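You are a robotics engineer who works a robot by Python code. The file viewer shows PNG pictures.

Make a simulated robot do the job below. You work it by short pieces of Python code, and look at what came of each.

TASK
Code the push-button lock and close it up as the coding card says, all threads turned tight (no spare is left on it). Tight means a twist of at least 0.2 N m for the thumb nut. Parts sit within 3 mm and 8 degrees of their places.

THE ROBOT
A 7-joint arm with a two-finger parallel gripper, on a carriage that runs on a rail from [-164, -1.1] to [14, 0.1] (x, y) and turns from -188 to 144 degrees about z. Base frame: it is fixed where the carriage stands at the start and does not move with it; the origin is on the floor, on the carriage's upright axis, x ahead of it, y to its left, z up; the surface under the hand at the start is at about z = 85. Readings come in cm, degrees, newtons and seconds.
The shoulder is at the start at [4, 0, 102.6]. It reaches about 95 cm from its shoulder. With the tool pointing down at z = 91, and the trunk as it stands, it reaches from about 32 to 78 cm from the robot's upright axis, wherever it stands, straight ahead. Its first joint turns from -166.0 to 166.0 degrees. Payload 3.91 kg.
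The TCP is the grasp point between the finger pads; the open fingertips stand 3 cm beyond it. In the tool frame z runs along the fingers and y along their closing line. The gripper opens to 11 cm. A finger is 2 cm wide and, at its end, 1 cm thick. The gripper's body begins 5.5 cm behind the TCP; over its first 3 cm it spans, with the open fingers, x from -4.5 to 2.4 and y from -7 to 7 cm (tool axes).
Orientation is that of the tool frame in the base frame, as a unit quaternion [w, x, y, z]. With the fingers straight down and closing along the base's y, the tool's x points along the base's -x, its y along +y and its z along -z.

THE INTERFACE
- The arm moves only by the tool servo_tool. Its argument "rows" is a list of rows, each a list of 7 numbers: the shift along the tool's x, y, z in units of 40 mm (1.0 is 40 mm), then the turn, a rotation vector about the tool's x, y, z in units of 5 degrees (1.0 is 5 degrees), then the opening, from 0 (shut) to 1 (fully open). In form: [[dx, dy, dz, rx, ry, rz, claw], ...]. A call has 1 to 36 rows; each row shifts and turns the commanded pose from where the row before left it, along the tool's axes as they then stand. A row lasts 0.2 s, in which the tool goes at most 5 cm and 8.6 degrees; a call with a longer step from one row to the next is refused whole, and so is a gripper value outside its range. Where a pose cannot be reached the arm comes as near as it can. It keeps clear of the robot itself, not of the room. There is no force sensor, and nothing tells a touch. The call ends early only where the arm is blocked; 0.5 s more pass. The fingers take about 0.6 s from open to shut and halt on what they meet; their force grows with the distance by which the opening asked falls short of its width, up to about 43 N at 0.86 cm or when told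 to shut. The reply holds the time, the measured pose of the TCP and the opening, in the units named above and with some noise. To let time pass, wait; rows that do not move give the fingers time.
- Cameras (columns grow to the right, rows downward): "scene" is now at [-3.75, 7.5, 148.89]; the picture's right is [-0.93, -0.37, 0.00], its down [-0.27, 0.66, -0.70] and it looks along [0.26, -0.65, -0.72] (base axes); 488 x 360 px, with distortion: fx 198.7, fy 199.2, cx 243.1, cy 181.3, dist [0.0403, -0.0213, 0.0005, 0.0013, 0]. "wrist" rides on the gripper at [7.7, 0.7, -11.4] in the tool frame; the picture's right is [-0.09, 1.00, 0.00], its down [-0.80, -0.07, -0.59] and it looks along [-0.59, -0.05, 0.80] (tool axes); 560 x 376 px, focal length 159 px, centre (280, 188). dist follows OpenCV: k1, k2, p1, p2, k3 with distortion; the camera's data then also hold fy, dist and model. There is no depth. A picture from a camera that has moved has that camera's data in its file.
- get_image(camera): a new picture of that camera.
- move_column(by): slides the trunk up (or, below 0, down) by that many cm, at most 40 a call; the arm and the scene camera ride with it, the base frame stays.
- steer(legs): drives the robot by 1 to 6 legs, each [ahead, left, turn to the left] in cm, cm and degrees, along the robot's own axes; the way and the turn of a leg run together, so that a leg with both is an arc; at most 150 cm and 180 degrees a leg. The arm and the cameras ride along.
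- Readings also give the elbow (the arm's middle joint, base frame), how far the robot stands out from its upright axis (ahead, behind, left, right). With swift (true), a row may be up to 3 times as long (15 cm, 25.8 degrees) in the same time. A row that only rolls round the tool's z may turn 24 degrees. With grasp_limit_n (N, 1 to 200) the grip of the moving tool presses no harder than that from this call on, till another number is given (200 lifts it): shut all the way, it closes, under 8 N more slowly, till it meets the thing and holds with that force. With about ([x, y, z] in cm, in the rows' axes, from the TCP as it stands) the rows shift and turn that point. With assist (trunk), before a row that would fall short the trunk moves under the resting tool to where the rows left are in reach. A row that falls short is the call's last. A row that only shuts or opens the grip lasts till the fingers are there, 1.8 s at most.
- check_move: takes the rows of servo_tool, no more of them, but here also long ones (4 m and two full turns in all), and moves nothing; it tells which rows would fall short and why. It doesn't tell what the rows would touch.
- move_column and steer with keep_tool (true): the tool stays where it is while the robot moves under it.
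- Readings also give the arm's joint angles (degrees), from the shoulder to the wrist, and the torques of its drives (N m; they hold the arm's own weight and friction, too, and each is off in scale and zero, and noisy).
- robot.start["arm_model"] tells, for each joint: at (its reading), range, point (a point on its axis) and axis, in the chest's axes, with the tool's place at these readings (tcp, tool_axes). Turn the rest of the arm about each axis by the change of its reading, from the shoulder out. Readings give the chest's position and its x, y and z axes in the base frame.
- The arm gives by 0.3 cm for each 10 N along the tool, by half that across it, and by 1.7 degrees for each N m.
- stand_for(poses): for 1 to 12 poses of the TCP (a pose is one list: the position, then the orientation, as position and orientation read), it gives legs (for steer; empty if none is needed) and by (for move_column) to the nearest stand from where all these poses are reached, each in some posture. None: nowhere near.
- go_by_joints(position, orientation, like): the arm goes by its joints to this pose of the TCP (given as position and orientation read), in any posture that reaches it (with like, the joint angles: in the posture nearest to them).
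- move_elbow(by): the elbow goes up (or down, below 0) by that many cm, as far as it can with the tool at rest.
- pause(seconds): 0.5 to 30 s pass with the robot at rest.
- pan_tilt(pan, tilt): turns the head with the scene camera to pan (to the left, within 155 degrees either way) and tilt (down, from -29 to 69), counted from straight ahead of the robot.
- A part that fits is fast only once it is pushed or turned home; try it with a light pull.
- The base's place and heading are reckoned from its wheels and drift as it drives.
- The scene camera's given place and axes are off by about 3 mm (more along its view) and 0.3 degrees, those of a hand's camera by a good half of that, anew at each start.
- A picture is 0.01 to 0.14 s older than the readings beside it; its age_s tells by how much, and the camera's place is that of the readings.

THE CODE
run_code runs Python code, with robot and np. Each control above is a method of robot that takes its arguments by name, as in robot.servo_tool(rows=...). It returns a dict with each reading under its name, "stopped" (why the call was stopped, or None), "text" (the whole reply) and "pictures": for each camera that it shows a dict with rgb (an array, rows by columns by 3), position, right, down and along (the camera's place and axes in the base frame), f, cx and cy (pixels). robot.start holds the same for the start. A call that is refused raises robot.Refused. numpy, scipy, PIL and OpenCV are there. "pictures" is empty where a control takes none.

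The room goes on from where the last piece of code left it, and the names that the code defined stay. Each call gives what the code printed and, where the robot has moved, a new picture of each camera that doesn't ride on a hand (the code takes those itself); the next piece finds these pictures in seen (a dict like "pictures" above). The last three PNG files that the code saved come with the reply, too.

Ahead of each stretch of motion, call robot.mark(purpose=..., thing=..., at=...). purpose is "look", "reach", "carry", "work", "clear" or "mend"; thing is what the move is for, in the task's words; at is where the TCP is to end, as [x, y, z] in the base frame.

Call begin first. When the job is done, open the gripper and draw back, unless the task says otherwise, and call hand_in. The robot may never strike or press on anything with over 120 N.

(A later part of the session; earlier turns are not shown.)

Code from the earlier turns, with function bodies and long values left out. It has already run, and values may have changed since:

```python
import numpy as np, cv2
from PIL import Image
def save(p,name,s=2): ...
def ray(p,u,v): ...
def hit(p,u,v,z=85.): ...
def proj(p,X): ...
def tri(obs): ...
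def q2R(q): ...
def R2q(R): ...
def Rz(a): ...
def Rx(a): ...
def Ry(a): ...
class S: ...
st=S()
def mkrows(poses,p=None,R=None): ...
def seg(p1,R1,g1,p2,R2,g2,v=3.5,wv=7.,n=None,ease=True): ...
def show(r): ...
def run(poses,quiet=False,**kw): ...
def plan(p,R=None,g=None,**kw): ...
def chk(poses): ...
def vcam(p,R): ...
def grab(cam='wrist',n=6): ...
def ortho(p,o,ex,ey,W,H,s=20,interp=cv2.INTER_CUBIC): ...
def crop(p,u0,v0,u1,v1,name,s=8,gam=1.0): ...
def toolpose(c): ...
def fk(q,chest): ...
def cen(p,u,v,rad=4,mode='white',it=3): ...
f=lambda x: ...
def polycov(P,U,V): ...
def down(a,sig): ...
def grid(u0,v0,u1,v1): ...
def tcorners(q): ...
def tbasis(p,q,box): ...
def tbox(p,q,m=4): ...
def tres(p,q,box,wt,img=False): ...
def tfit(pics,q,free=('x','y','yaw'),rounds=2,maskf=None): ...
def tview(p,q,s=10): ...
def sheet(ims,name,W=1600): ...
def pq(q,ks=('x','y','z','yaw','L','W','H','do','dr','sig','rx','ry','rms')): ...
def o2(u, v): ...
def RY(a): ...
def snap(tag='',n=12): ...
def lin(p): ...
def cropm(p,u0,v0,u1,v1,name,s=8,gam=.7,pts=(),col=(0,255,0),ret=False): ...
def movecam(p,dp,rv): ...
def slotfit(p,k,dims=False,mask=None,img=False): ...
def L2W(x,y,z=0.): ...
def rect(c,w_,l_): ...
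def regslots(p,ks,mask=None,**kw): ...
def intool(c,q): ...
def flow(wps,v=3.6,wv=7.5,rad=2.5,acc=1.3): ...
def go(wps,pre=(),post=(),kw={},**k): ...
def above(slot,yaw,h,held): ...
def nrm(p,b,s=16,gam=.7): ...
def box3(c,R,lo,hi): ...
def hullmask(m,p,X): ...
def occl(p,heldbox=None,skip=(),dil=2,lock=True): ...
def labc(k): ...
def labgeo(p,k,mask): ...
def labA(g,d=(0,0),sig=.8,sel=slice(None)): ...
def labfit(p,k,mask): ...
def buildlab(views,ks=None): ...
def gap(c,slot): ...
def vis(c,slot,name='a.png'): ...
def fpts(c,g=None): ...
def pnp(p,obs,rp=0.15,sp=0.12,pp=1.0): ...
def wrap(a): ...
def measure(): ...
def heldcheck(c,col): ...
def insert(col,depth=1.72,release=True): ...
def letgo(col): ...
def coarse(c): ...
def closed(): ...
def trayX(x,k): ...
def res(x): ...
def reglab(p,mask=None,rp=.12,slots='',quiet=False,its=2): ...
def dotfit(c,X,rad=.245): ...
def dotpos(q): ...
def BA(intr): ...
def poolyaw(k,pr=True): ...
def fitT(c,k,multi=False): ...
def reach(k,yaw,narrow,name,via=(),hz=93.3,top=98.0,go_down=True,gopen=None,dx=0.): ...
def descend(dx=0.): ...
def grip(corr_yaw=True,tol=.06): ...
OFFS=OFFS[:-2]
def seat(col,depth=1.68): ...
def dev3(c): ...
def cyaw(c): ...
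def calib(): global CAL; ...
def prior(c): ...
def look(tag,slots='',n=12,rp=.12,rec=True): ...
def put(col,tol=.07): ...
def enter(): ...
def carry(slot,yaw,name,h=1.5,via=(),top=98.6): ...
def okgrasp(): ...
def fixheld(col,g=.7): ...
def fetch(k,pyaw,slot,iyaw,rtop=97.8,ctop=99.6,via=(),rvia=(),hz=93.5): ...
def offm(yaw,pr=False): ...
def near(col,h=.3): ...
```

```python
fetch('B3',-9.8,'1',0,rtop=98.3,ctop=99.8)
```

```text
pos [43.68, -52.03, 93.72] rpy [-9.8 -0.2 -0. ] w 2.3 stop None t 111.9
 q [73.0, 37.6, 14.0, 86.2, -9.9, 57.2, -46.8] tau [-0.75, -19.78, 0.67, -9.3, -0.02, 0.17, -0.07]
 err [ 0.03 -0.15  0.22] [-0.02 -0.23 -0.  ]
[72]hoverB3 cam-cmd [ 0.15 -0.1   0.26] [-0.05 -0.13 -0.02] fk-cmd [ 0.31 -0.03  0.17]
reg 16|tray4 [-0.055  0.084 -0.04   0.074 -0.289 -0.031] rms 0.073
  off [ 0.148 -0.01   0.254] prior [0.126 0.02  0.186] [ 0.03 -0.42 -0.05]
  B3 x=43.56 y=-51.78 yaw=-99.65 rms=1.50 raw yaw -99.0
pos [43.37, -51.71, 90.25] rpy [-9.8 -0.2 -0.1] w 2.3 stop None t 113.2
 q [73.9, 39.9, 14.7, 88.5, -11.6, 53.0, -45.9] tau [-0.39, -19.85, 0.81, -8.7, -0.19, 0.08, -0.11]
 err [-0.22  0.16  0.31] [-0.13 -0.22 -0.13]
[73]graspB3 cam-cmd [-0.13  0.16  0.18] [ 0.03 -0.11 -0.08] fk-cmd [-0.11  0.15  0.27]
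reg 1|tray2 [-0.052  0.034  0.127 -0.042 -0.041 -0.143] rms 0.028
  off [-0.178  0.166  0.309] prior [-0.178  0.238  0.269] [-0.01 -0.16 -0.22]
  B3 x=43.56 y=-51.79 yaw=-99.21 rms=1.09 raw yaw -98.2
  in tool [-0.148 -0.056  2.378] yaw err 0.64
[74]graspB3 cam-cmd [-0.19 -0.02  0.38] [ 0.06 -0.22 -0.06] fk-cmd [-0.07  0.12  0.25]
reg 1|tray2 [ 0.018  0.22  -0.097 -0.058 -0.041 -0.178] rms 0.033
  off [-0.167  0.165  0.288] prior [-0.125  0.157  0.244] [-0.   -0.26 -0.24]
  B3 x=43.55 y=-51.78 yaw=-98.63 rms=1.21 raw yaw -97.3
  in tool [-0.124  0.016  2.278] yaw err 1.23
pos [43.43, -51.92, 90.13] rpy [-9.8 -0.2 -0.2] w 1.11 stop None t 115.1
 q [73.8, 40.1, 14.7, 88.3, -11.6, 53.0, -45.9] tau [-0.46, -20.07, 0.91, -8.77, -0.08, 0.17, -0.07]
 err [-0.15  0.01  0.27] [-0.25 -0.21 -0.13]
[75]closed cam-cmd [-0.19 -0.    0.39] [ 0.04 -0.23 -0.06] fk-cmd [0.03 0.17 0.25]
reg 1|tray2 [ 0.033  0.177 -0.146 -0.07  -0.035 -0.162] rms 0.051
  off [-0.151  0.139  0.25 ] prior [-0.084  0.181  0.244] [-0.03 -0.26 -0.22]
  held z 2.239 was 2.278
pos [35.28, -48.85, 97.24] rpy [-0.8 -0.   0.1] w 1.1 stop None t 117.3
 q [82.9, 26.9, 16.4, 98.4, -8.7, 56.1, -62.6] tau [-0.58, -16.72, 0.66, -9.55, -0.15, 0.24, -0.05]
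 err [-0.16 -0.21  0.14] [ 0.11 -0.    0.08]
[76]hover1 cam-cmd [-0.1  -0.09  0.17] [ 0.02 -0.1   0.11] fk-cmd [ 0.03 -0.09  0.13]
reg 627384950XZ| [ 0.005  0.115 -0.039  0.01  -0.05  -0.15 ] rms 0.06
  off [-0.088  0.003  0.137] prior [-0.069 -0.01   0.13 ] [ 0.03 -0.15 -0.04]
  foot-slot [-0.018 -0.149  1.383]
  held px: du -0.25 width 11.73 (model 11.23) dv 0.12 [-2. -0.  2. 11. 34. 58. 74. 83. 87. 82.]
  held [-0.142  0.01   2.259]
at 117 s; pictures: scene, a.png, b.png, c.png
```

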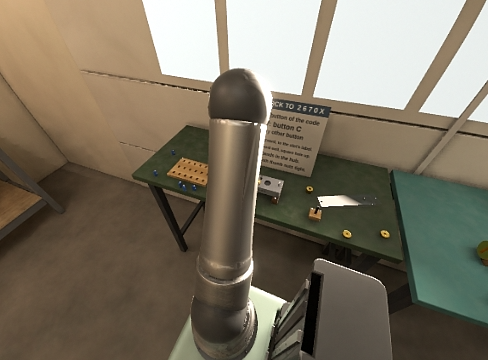

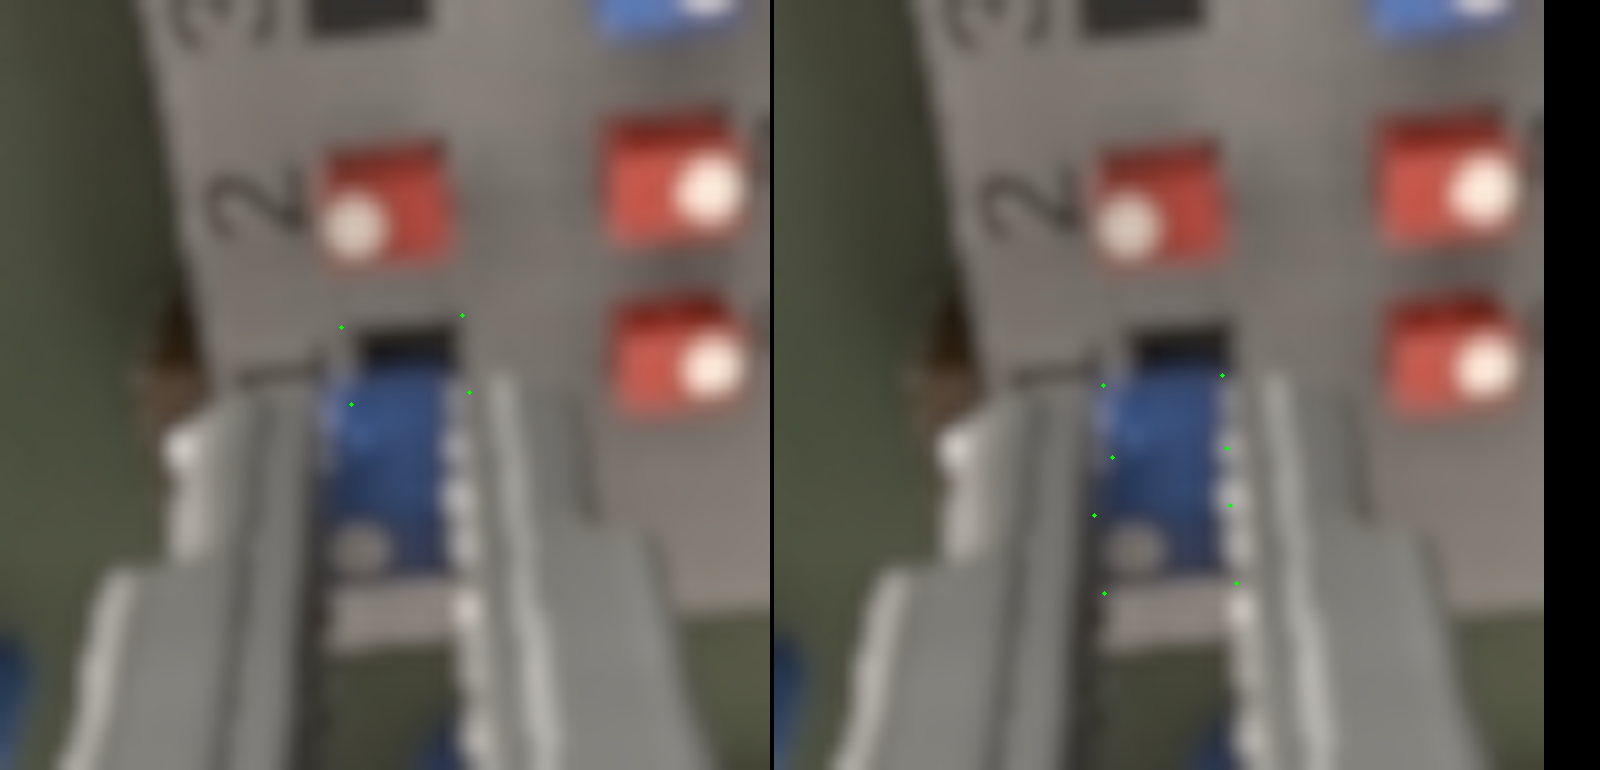

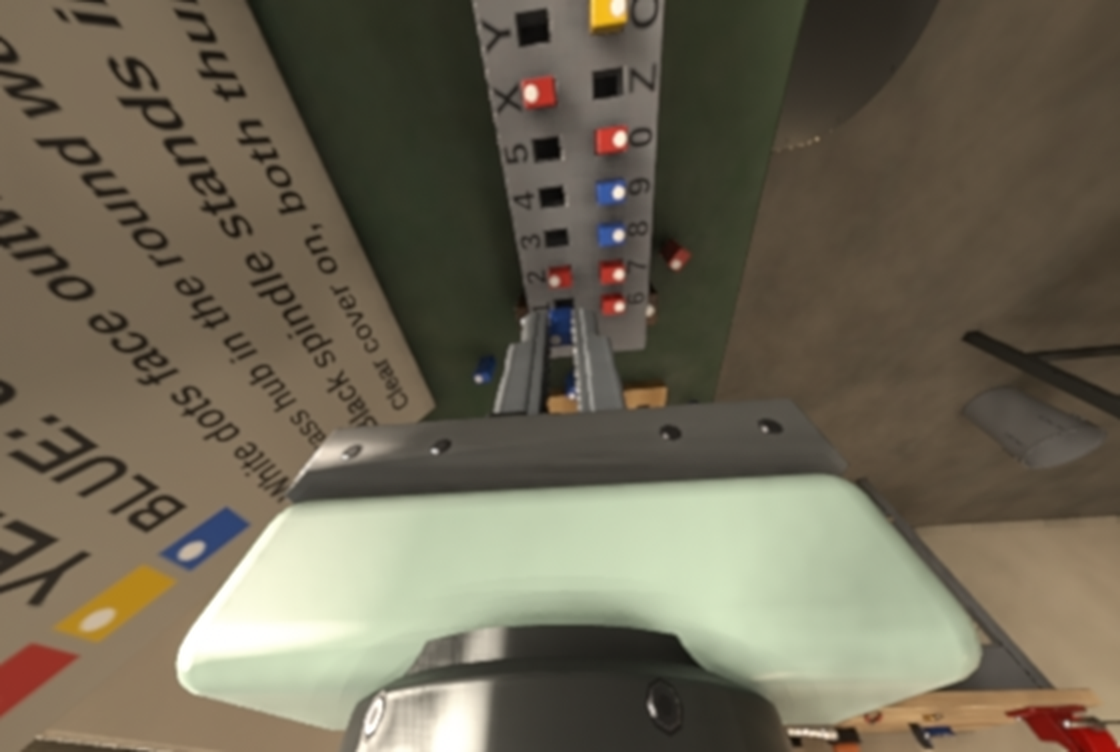

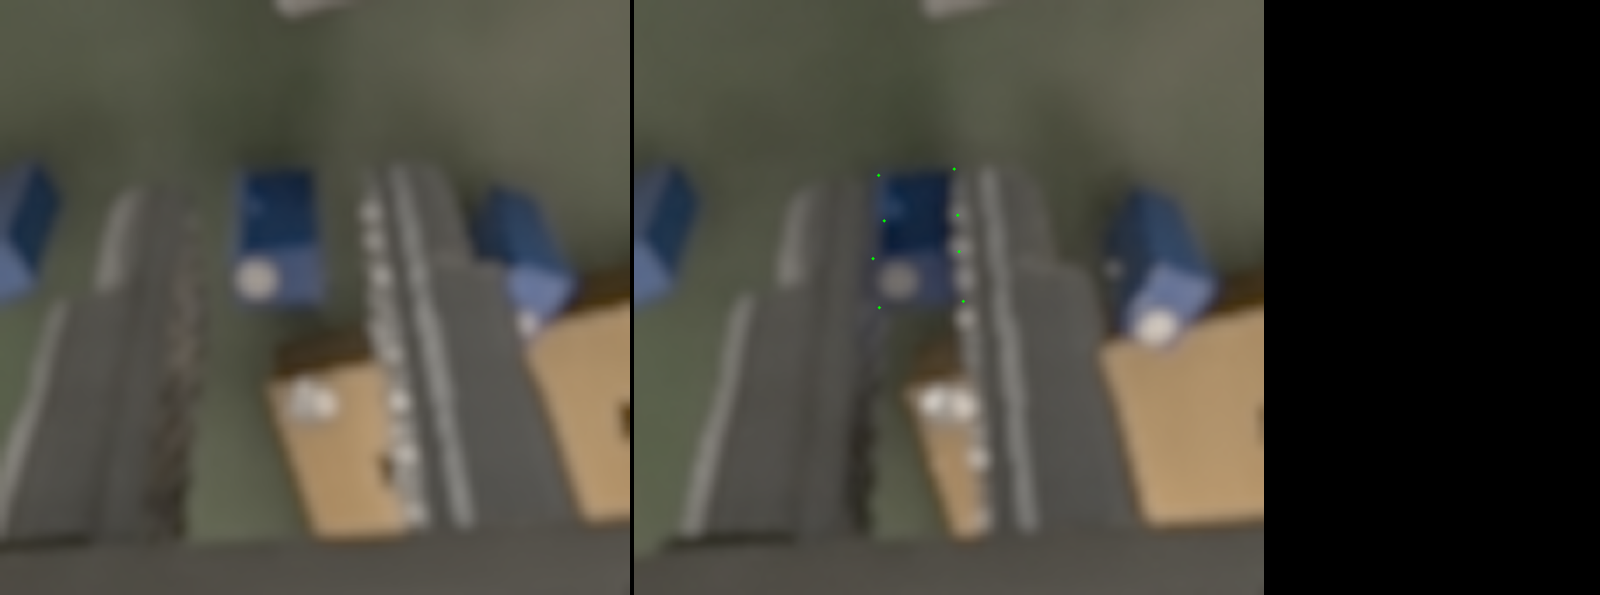

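```python
put('B')
```

```text
foot-slot [-0.    -0.157  1.383]
pos [35.43, -48.68, 96.15] rpy [-0.8 -0.   0.1] w 1.1 stop None t 118.3
 q [82.7, 27.5, 16.2, 99.3, -9.0, 54.5, -62.3] tau [-0.33, -16.51, 0.62, -8.34, -0.08, 0.16, -0.08]
 err [ 0.   -0.15  0.15] [ 0.11 -0.    0.08]
[77]near1 cam-cmd [-0.12 -0.2   0.27] [ 0.09  0.04 -0.  ] fk-cmd [ 0.06 -0.1   0.19]
reg 627384950XZ| [ 0.104  0.22  -0.055 -0.003 -0.075 -0.045] rms 0.067
  off [-0.     0.013  0.224] prior [0.018 0.014 0.161] [ 0.09 -0.04 -0.05]
  foot-slot [ 0.065 -0.037  0.37 ]
  held px: du -0.15 width 11.94 (model 11.23) dv -0.20 [-6. -3.  2.  7. 21. 36. 44. 49. 54. 57.]
pos [35.42, -48.61, 95.55] rpy [-0.8 -0.   0.1] w 1.1 stop None t 119.3
 q [82.6, 27.9, 16.0, 99.8, -9.1, 53.6, -62.2] tau [-0.67, -16.69, -0.08, -8.79, -0.22, 0.29, -0.01]
 err [ 0.03 -0.1   0.3 ] [ 0.11 -0.    0.08]
[78]enter1 cam-cmd [-0.09 -0.14  0.3 ] [ 0.12 -0.05  0.12] fk-cmd [ 0.05 -0.08  0.3 ]
reg 627384950XZ| [ 0.103  0.204 -0.013  0.006 -0.112 -0.149] rms 0.073
  off [0.033 0.043 0.302] prior [0.025 0.047 0.278] [ 0.12 -0.16 -0.03]
  foot-slot [ 0.07   0.019 -0.301]
pos [35.39, -48.69, 94.13] rpy [-0.8 -0.2 -0.2] w 1.1 stop None t 120.2
 q [82.2, 28.9, 15.6, 100.7, -9.5, 51.5, -61.9] tau [-0.74, -15.84, 0.48, -7.51, -0.03, 0.58, 0.0]
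 err [ 0.04 -0.17  0.25] [-0.23 -0.23  0.08]
[79]in1 cam-cmd [ 0.04 -0.01  0.26] [-0.08  0.08  0.  ] fk-cmd [ 0.16 -0.04  0.28]
reg 627384950XZ| [-0.011  0.09  -0.024  0.003 -0.235 -0.048] rms 0.077
  off [0.07  0.069 0.272] prior [0.082 0.031 0.251] [-0.07 -0.16 -0.05]
  foot-slot [ 0.065  0.016 -1.71 ]
[80]rel1 cam-cmd [-0.06  0.08  0.36] [-0.12 -0.    0.05] fk-cmd [0.12 0.11 0.22]
reg 67384950XZ|tray0 [ 0.054  0.116 -0.174  0.003 -0.174 -0.078] rms 0.078
  off [0.029 0.189 0.206] prior [0.072 0.212 0.273] [-0.12 -0.18 -0.03]
  seated top - slot [-0.01   0.075] 1.9
at 121 s; pictures: scene, a.png, b.png, c.png
```

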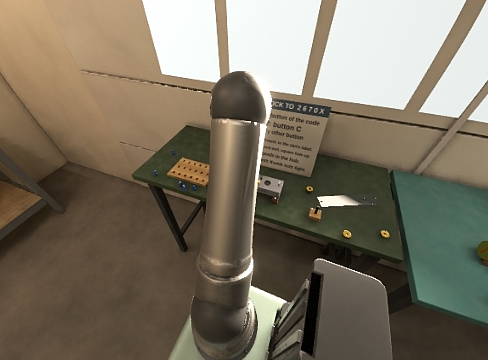

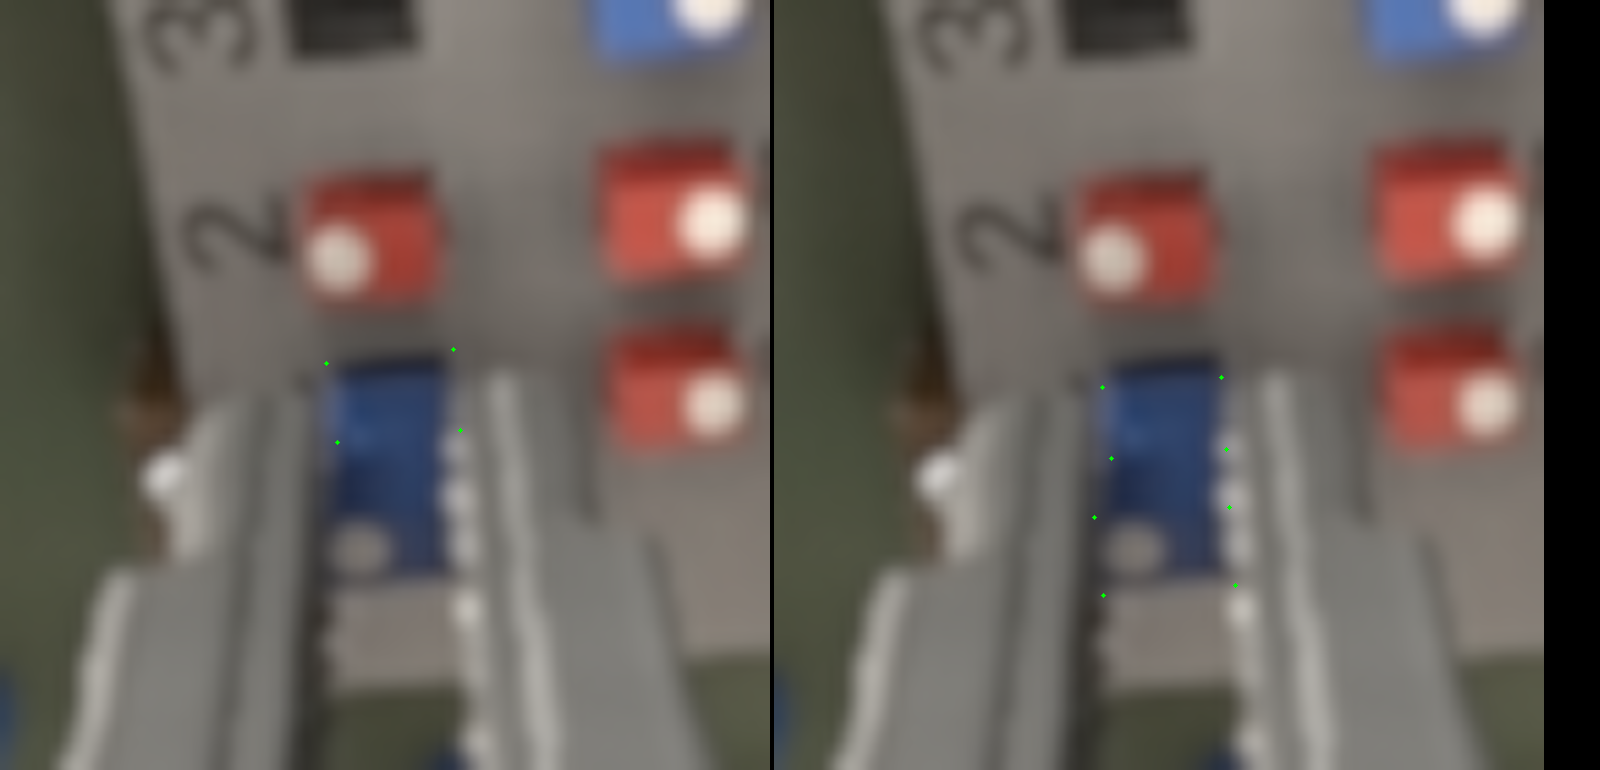

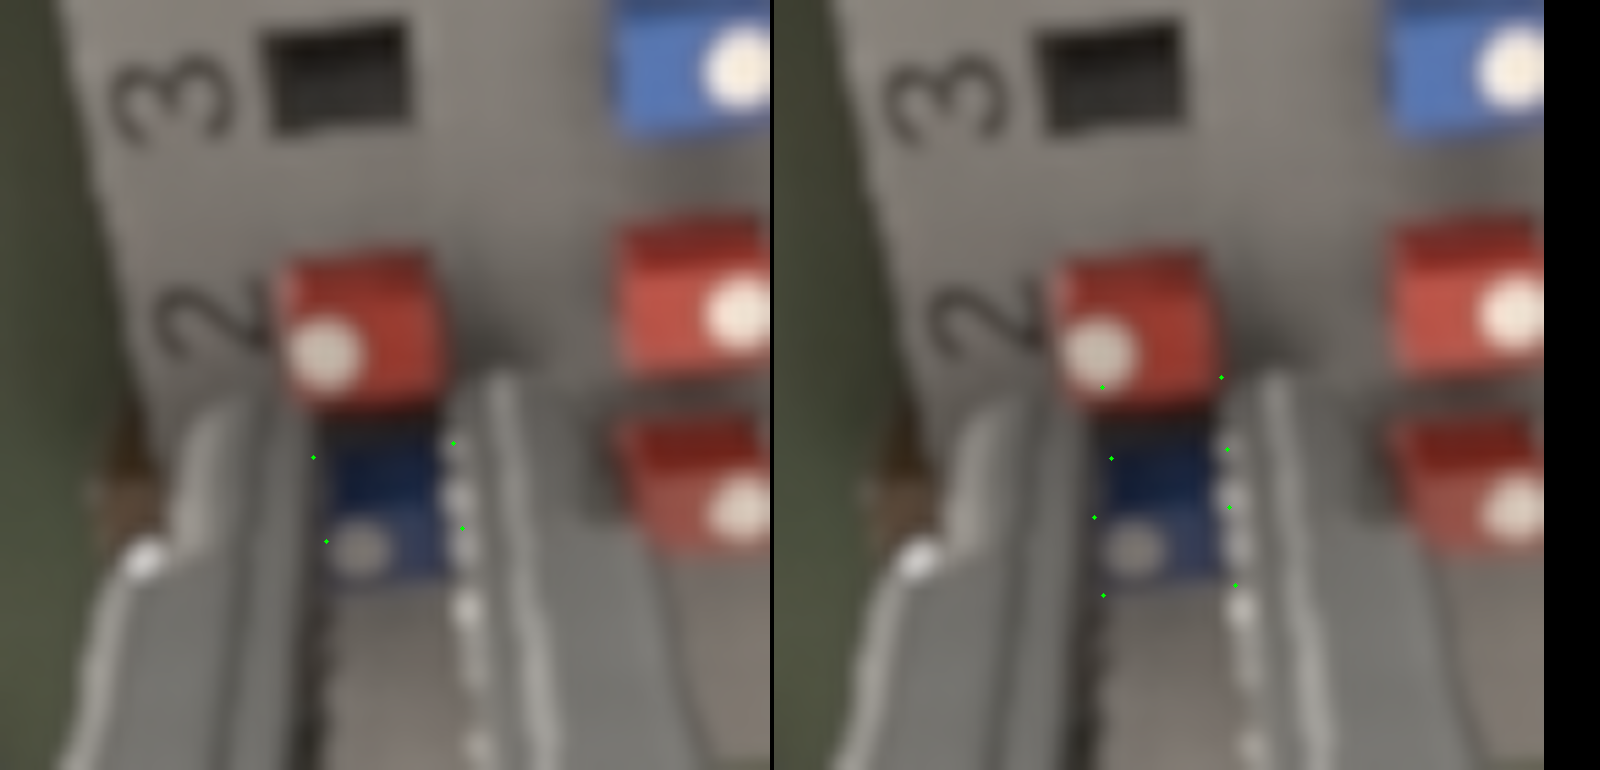

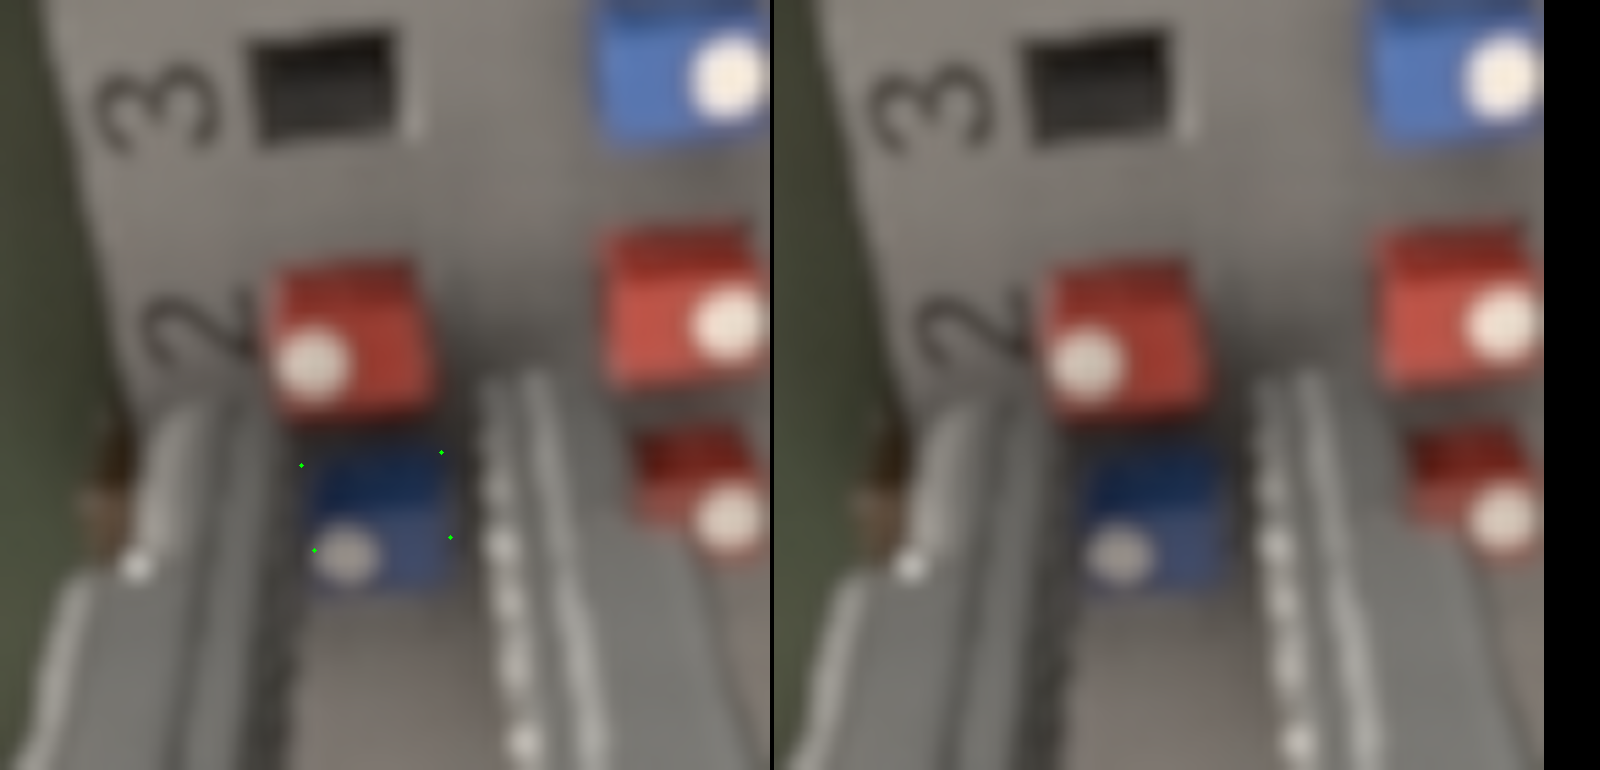

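```python
def fetch(k,pyaw,slot,iyaw,rtop=97.8,ctop=99.6,via=(),rvia=(),hz=93.5):
    reach(k,pyaw,True,'blue tumbler for slot '+slot,top=rtop,hz=hz,via=rvia,dx=.08)
    if not okgrasp(): print('CHECK GRASP'); return False
    grip(tol=.07); g=Image.open('b.png').copy(); closed(); cl=Image.open('c.png').crop((0,0,900,850))
    if not 1.05<st.last['gripper_width']<1.25: print('CHECK WIDTH'); return False
    carry(slot,iyaw,'blue tumbler to slot '+slot,top=ctop,via=via); fixheld('B')
    sheet([np.array(g.crop((0,0,900,850)).resize((630,595))),np.array(cl.resize((630,595)))],'c.png'); return True
fetch('B2',11.3,'3',0,rtop=98.9,ctop=98.8)
```

```text
pos [42.56, -55.8, 93.74] rpy [11.6  0.   0.2] w 2.33 stop None t 123.1
 q [77.4, 42.8, 18.4, 77.7, -14.1, 61.9, -68.6] tau [-0.26, -20.59, 1.11, -9.38, -0.01, 0.22, -0.04]
 err [-0.15  0.07  0.24] [0.23 0.02 0.3 ]
[81]hoverB2 cam-cmd [-0.01 -0.12  0.31] [0.14 0.19 0.32] fk-cmd [ 0.11 -0.    0.17]
reg 12|tray1 [ 0.033  0.235 -0.044  0.055 -0.188 -0.034] rms 0.073
  off [0.058 0.122 0.289] prior [-0.013  0.2    0.192] [0.2  0.   0.28]
  B2 x=42.50 y=-55.83 yaw=-78.74 rms=1.66 raw yaw -78.9
pos [42.51, -56.04, 89.99] rpy [11.5  0.   0.2] w 2.33 stop None t 124.5
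 q [77.1, 45.3, 17.6, 79.3, -14.7, 57.8, -68.2] tau [-0.19, -21.25, 1.14, -8.6, -0.08, 0.08, -0.11]
 err [-0.18 -0.11  0.1 ] [0.23 0.02 0.36]
[82]graspB2 cam-cmd [-0.14 -0.11  0.2 ] [0.26 0.11 0.5 ] fk-cmd [0.05 0.03 0.15]
reg 12|tray0 [ 0.085  0.274 -0.098 -0.006  0.01  -0.029] rms 0.028
  prior off [-0.055  0.134  0.122]
  B2 x=42.45 y=-55.81 yaw=-79.53 rms=1.11 raw yaw -81.4
  in tool [0.177 0.015 2.139] yaw err -1.15
[83]graspB2 cam-cmd [-0.2  -0.08  0.22] [0.18 0.05 0.06] fk-cmd [ 0.02 -0.05  0.09]
reg 12|tray0 [ 0.138  0.157 -0.112 -0.008 -0.001 -0.014] rms 0.018
  prior off [-0.063  0.089  0.129]
  B2 x=42.49 y=-55.78 yaw=-79.82 rms=0.96 raw yaw -80.5
  in tool [0.121 0.086 2.259] yaw err 0.14
pos [42.52, -56.06, 90.18] rpy [10.   0.   0.2] w 1.11 stop None t 126.4
 q [76.9, 45.2, 17.2, 79.1, -14.3, 57.9, -67.0] tau [-0.13, -21.19, 1.6, -9.49, -0.15, 0.19, -0.08]
 err [-0.17 -0.12  0.18] [0.23 0.02 0.01]
[84]closed cam-cmd [-0.2  -0.08  0.22] [0.18 0.05 0.06] fk-cmd [ 0.03 -0.07  0.19]
reg 12|tray0 [ 0.133  0.165 -0.092 -0.014 -0.014 -0.009] rms 0.021
  prior off [-0.061  0.08   0.177]
  held z 2.306 was 2.259
pos [31.88, -48.85, 97.16] rpy [0.3 0.  0.1] w 1.11 stop None t 128.8
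 q [87.2, 25.7, 16.8, 100.5, -8.7, 55.2, -67.3] tau [-1.09, -15.97, 0.05, -9.09, -0.15, 0.15, 0.03]
 err [ 0.01 -0.2   0.04] [0.11 0.   0.14]
[85]hover3 cam-cmd [-0.02 -0.25  0.17] [0.15 0.02 0.06] fk-cmd [ 0.06 -0.21  0.05]
reg 6784950XZYC| [-0.02   0.139 -0.07   0.058 -0.124 -0.086] rms 0.059
  off [-0.02  -0.116  0.121] prior [ 0.023 -0.051  0.049] [ 0.2  -0.1  -0.03]
  foot-slot [ 0.032 -0.195  1.383]
  held px: du -0.41 width 11.72 (model 11.33) dv 0.16 [ -2.   0.   4.  19.  53.  86. 108. 123. 136. 141.]
  held [0.099 0.051 2.259]
at 129 s; pictures: scene, a.png, b.png, c.png
```

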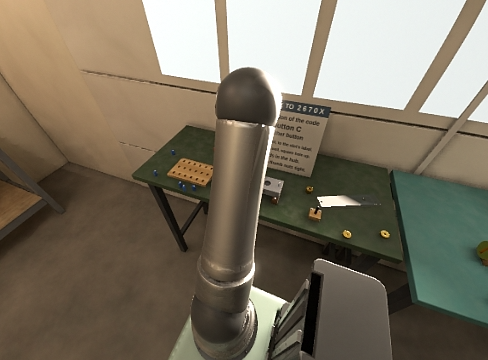

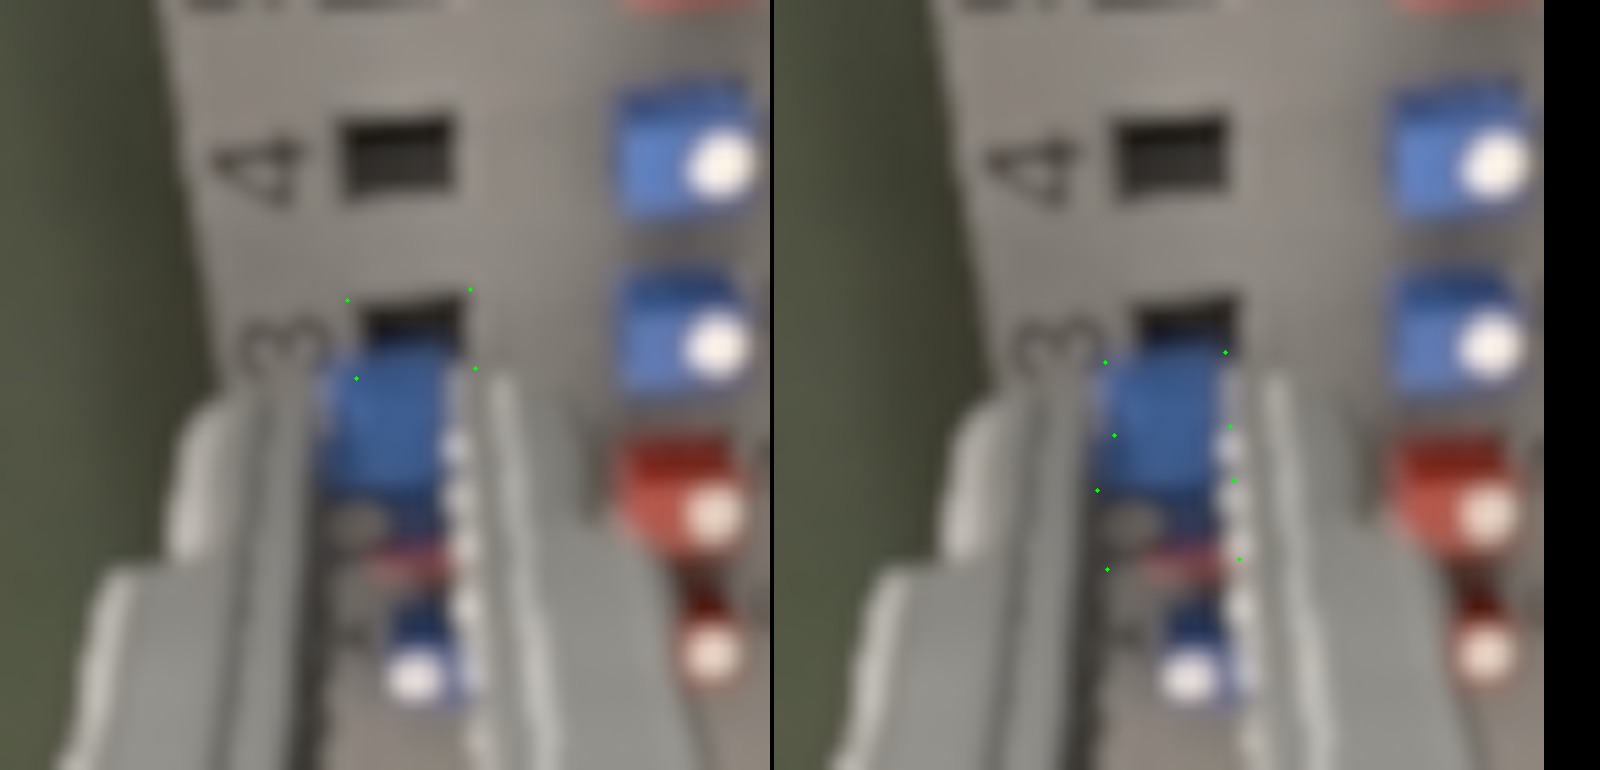

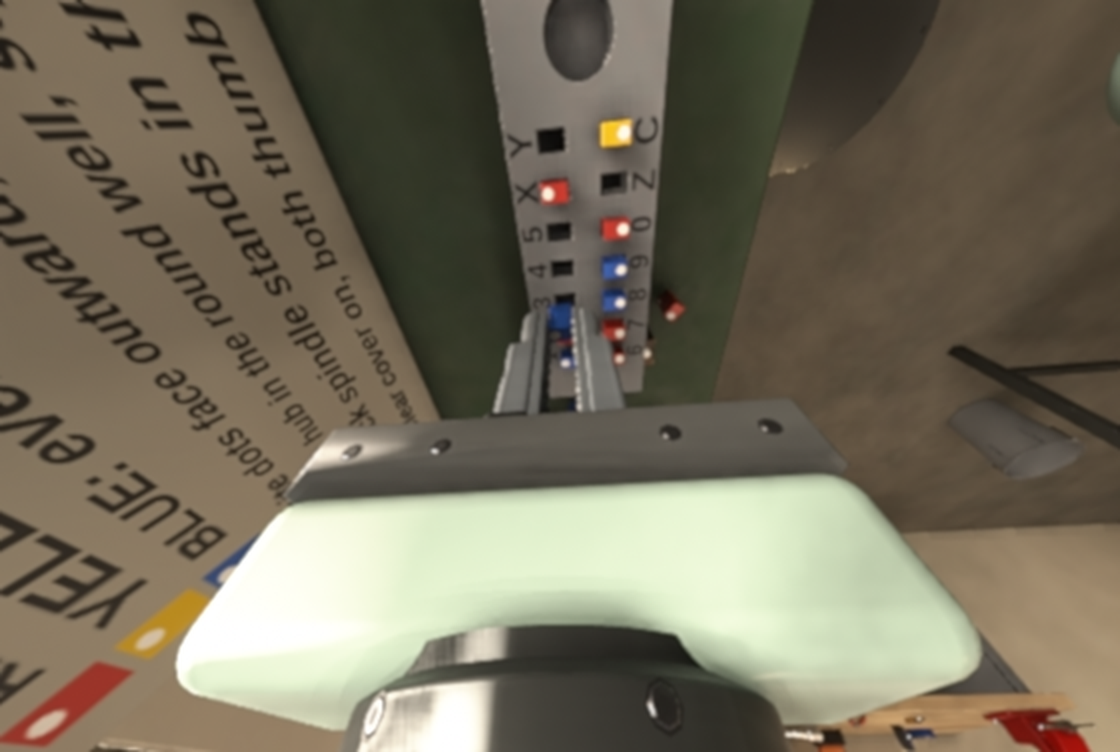

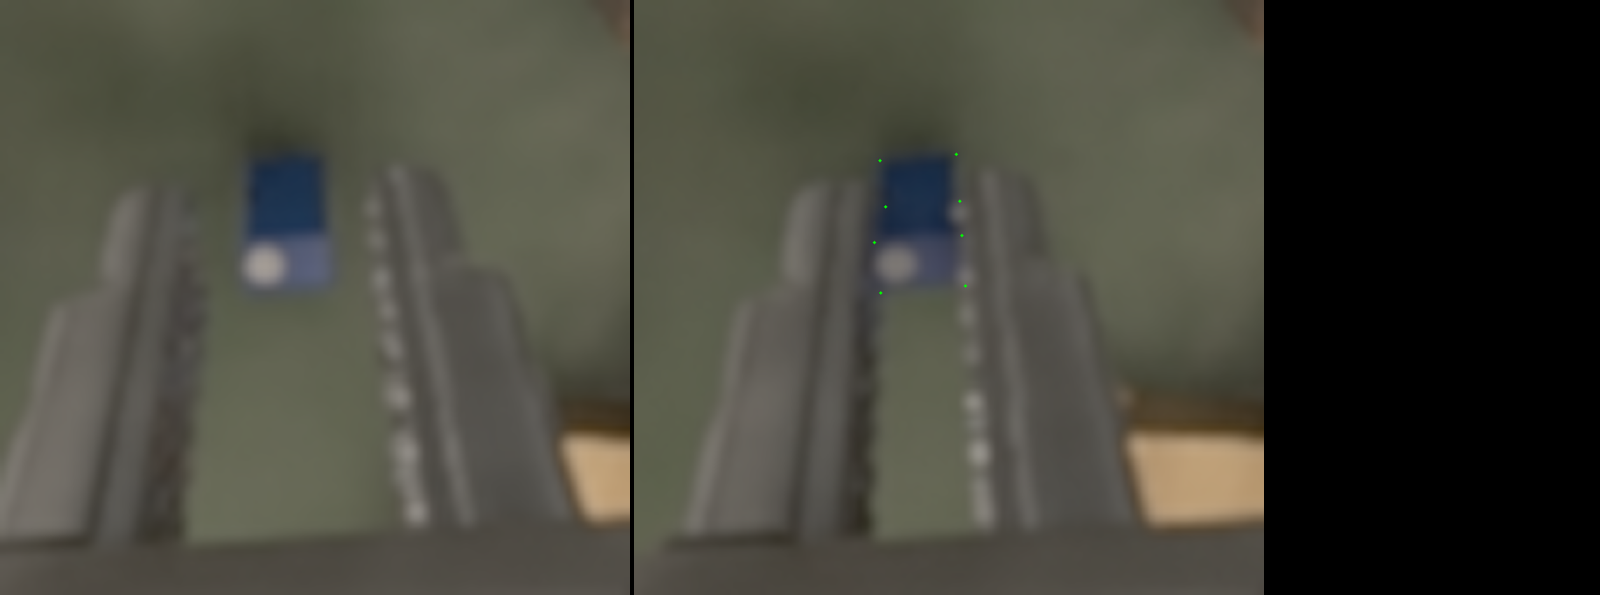

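```python
st.held[1]=.035; st.held[0]=.115; put('B')
```

```text
foot-slot [ 0.038 -0.226  1.383]
pos [31.75, -48.67, 96.03] rpy [0.3 0.  0.2] w 1.11 stop None t 129.8
 q [87.0, 26.2, 16.6, 101.7, -8.9, 53.5, -67.1] tau [0.01, -16.4, 0.6, -9.04, -0.09, 0.15, -0.19]
 err [-0.09 -0.17  0.  ] [0.23 0.   0.14]
[86]near3 cam-cmd [-0.15 -0.03  0.03] [0.25 0.12 0.2 ] fk-cmd [ 0.11 -0.09  0.04]
reg 6784950XZYC| [ 0.095  0.065  0.011  0.061 -0.138 -0.225] rms 0.051
  off [-0.031  0.02   0.064] prior [0.001 0.014 0.031] [ 0.31 -0.02 -0.02]
  foot-slot [-0.011  0.07   0.231]
  held px: du -0.00 width 11.60 (model 11.33) dv -0.14 [-12.  -8.   3.  19.  37.  61.  77.  82.  88.  93.]
[87]near3 cam-cmd [-0.09 -0.18  0.23] [0.13 0.04 0.1 ] fk-cmd [ 0.01 -0.05  0.14]
reg 6784950XZYC| [ 0.015  0.257 -0.111  0.052 -0.088 -0.144] rms 0.05
  off [-0.061  0.067  0.129] prior [-0.026  0.023  0.134] [ 0.18 -0.05 -0.04]
  foot-slot [-0.032  0.065  0.285]
pos [31.86, -48.64, 95.57] rpy [ 0.3 -0.1  0.2] w 1.11 stop None t 131.4
 q [87.0, 26.6, 16.5, 101.9, -9.0, 52.9, -67.0] tau [-0.18, -16.11, 0.35, -8.54, -0.19, 0.33, -0.09]
 err [-0.01 -0.06  0.22] [ 0.23 -0.11  0.14]
[88]enter3 cam-cmd [-0.03 -0.02  0.42] [0.21 0.04 0.13] fk-cmd [ 0.03 -0.06  0.26]
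reg 784950XZYC| [-0.008  0.122 -0.117  0.047 -0.072 -0.182] rms 0.063
  off [-0.028  0.084  0.315] prior [0.003 0.078 0.225] [ 0.26 -0.03 -0.05]
  foot-slot [ 0.019  0.049 -0.195]
NOT ENTERED
at 131 s; pictures: scene, a.png, b.png
```

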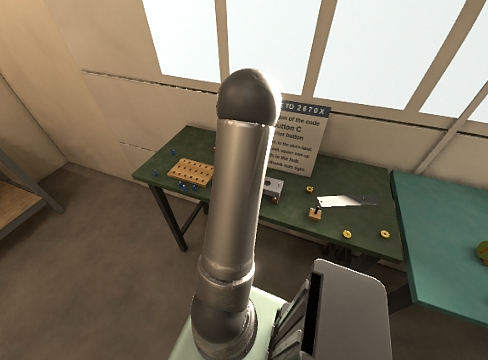

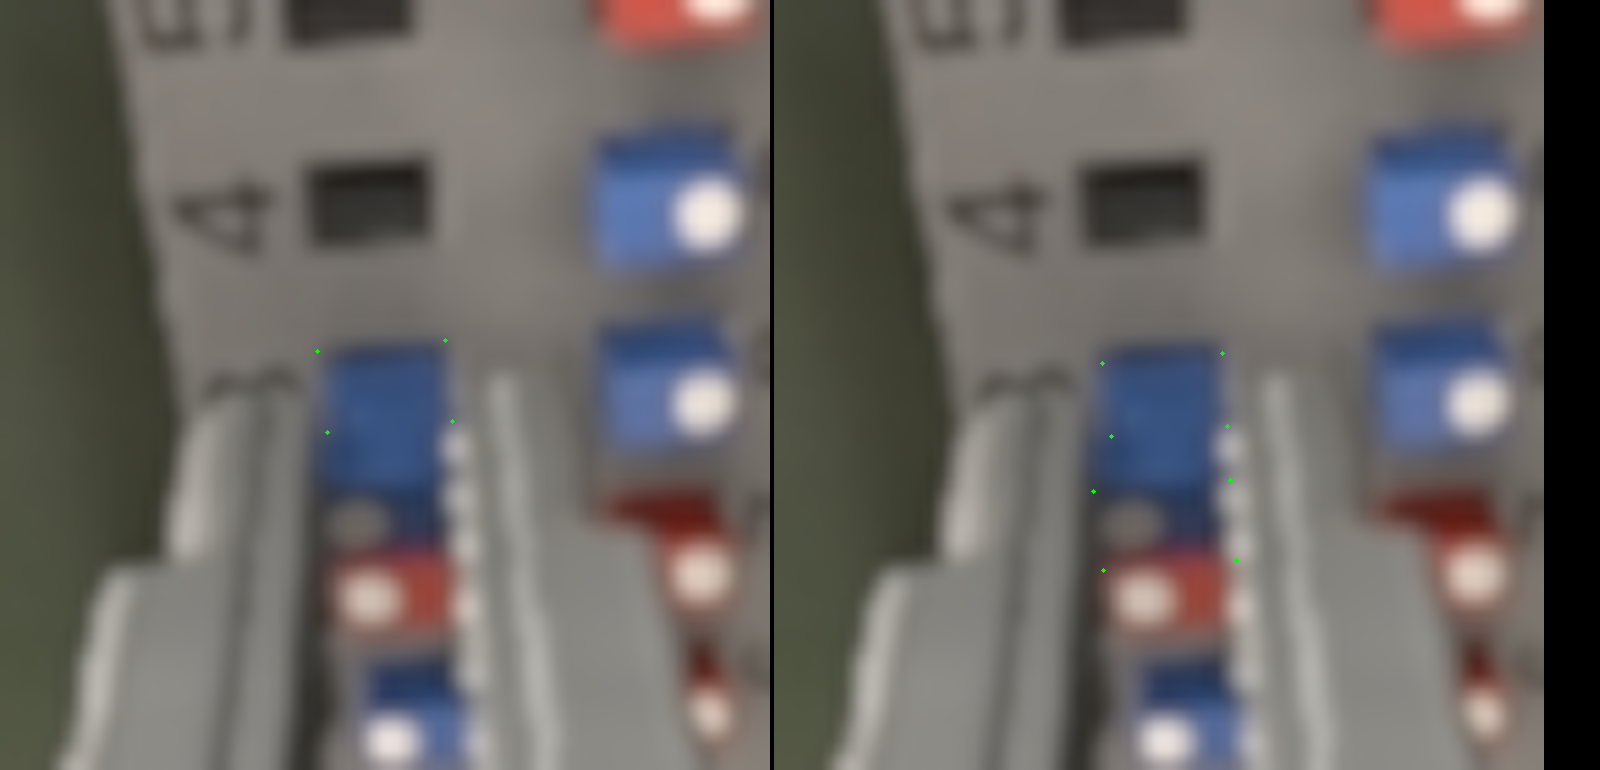

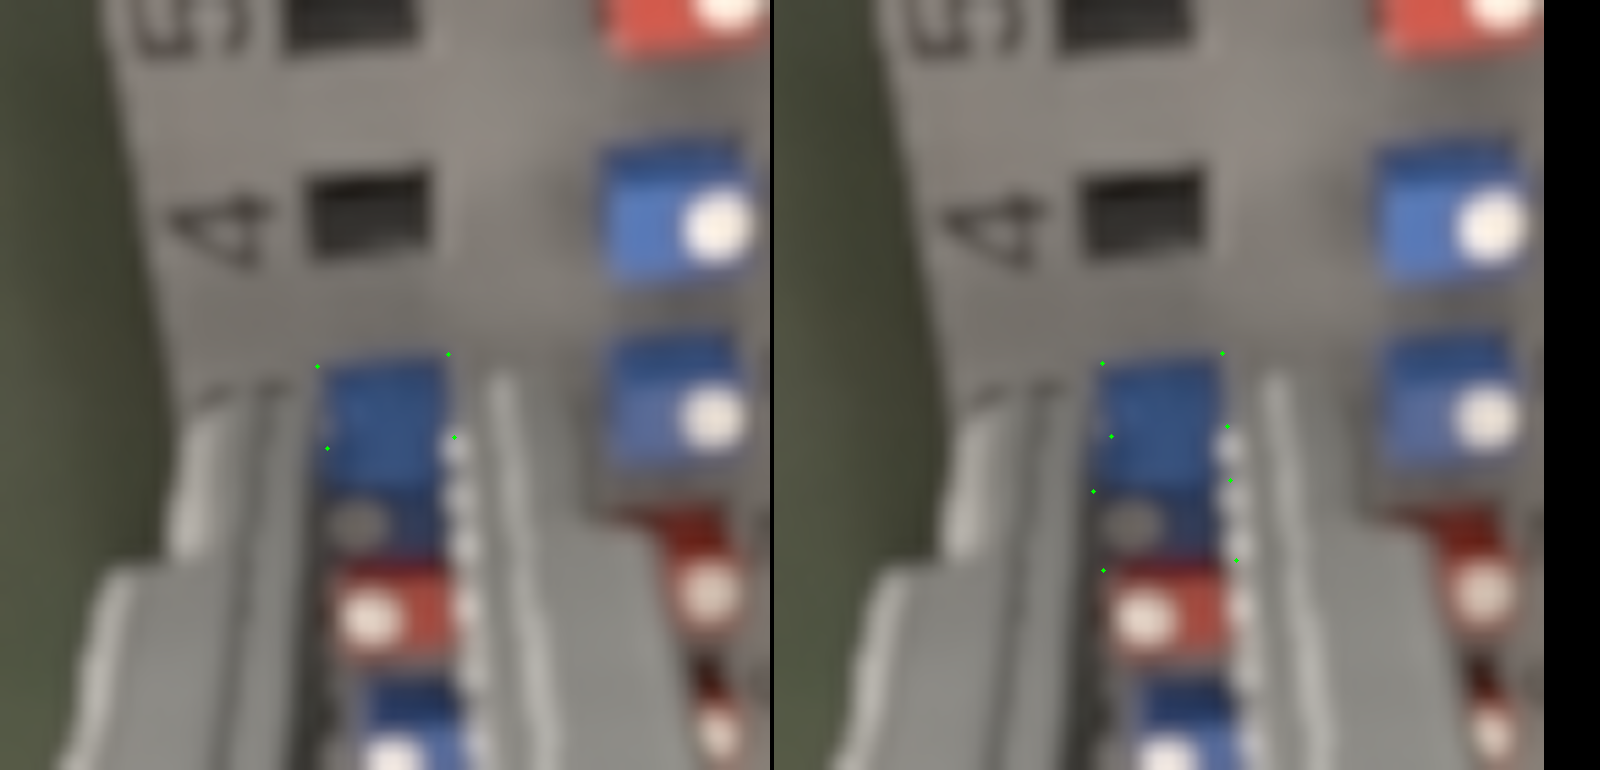

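```python
def seat(col,depth=1.68,lag=0.):
    e=st.e.copy(); P=st.p-[e[0]*.5,e[1]*.5,0]; z0=st.p[2]-e[2]+lag
    run([(np.r_[P[:2],z0+z],st.R,0) for z in(-.8,-1.35,-depth)])
    st.c=c=look('in'+st.slot,rec=False); st.e=gap(c,st.slot); vis(c,st.slot,'b.png')
    if abs(st.e[2]+depth)<.22: letgo(col)
    else: print('NOT RELEASED')
seat('B',lag=.06)
```

```text
pos [31.85, -48.62, 94.3] rpy [ 0.2 -0.1  0.1] w 1.11 stop None t 132.3
 q [86.8, 27.8, 16.1, 102.8, -9.3, 50.8, -66.9] tau [1.18, -15.92, -0.53, -7.86, -0.54, 0.32, -0.05]
 err [-0.01 -0.02  0.38] [ 0.11 -0.11  0.02]
[89]in3 cam-cmd [-0.15 -0.04  0.36] [ 0.17 -0.16  0.03] fk-cmd [-0.03 -0.02  0.14]
reg 6784950XZYC| [ 0.099  0.155 -0.092  0.016 -0.074 -0.075] rms 0.084
  off [-0.04   0.109  0.273] prior [-0.027  0.115  0.241] [ 0.19 -0.24 -0.05]
  foot-slot [ 0.015  0.043 -1.662]
[90]rel3 cam-cmd [-0.26 -0.09  0.11] [ 0.16 -0.11  0.03] fk-cmd [-0.02 -0.05  0.14]
reg 784950XZYC|tray0 [ 0.055  0.155 -0.003  0.044 -0.178 -0.125] rms 0.076
  off [-0.174  0.056  0.129] prior [-0.138  0.069  0.128] [ 0.21 -0.29 -0.09]
  seated top - slot [-0.02   0.051] 6.28
at 133 s; pictures: scene, b.png, c.png
```

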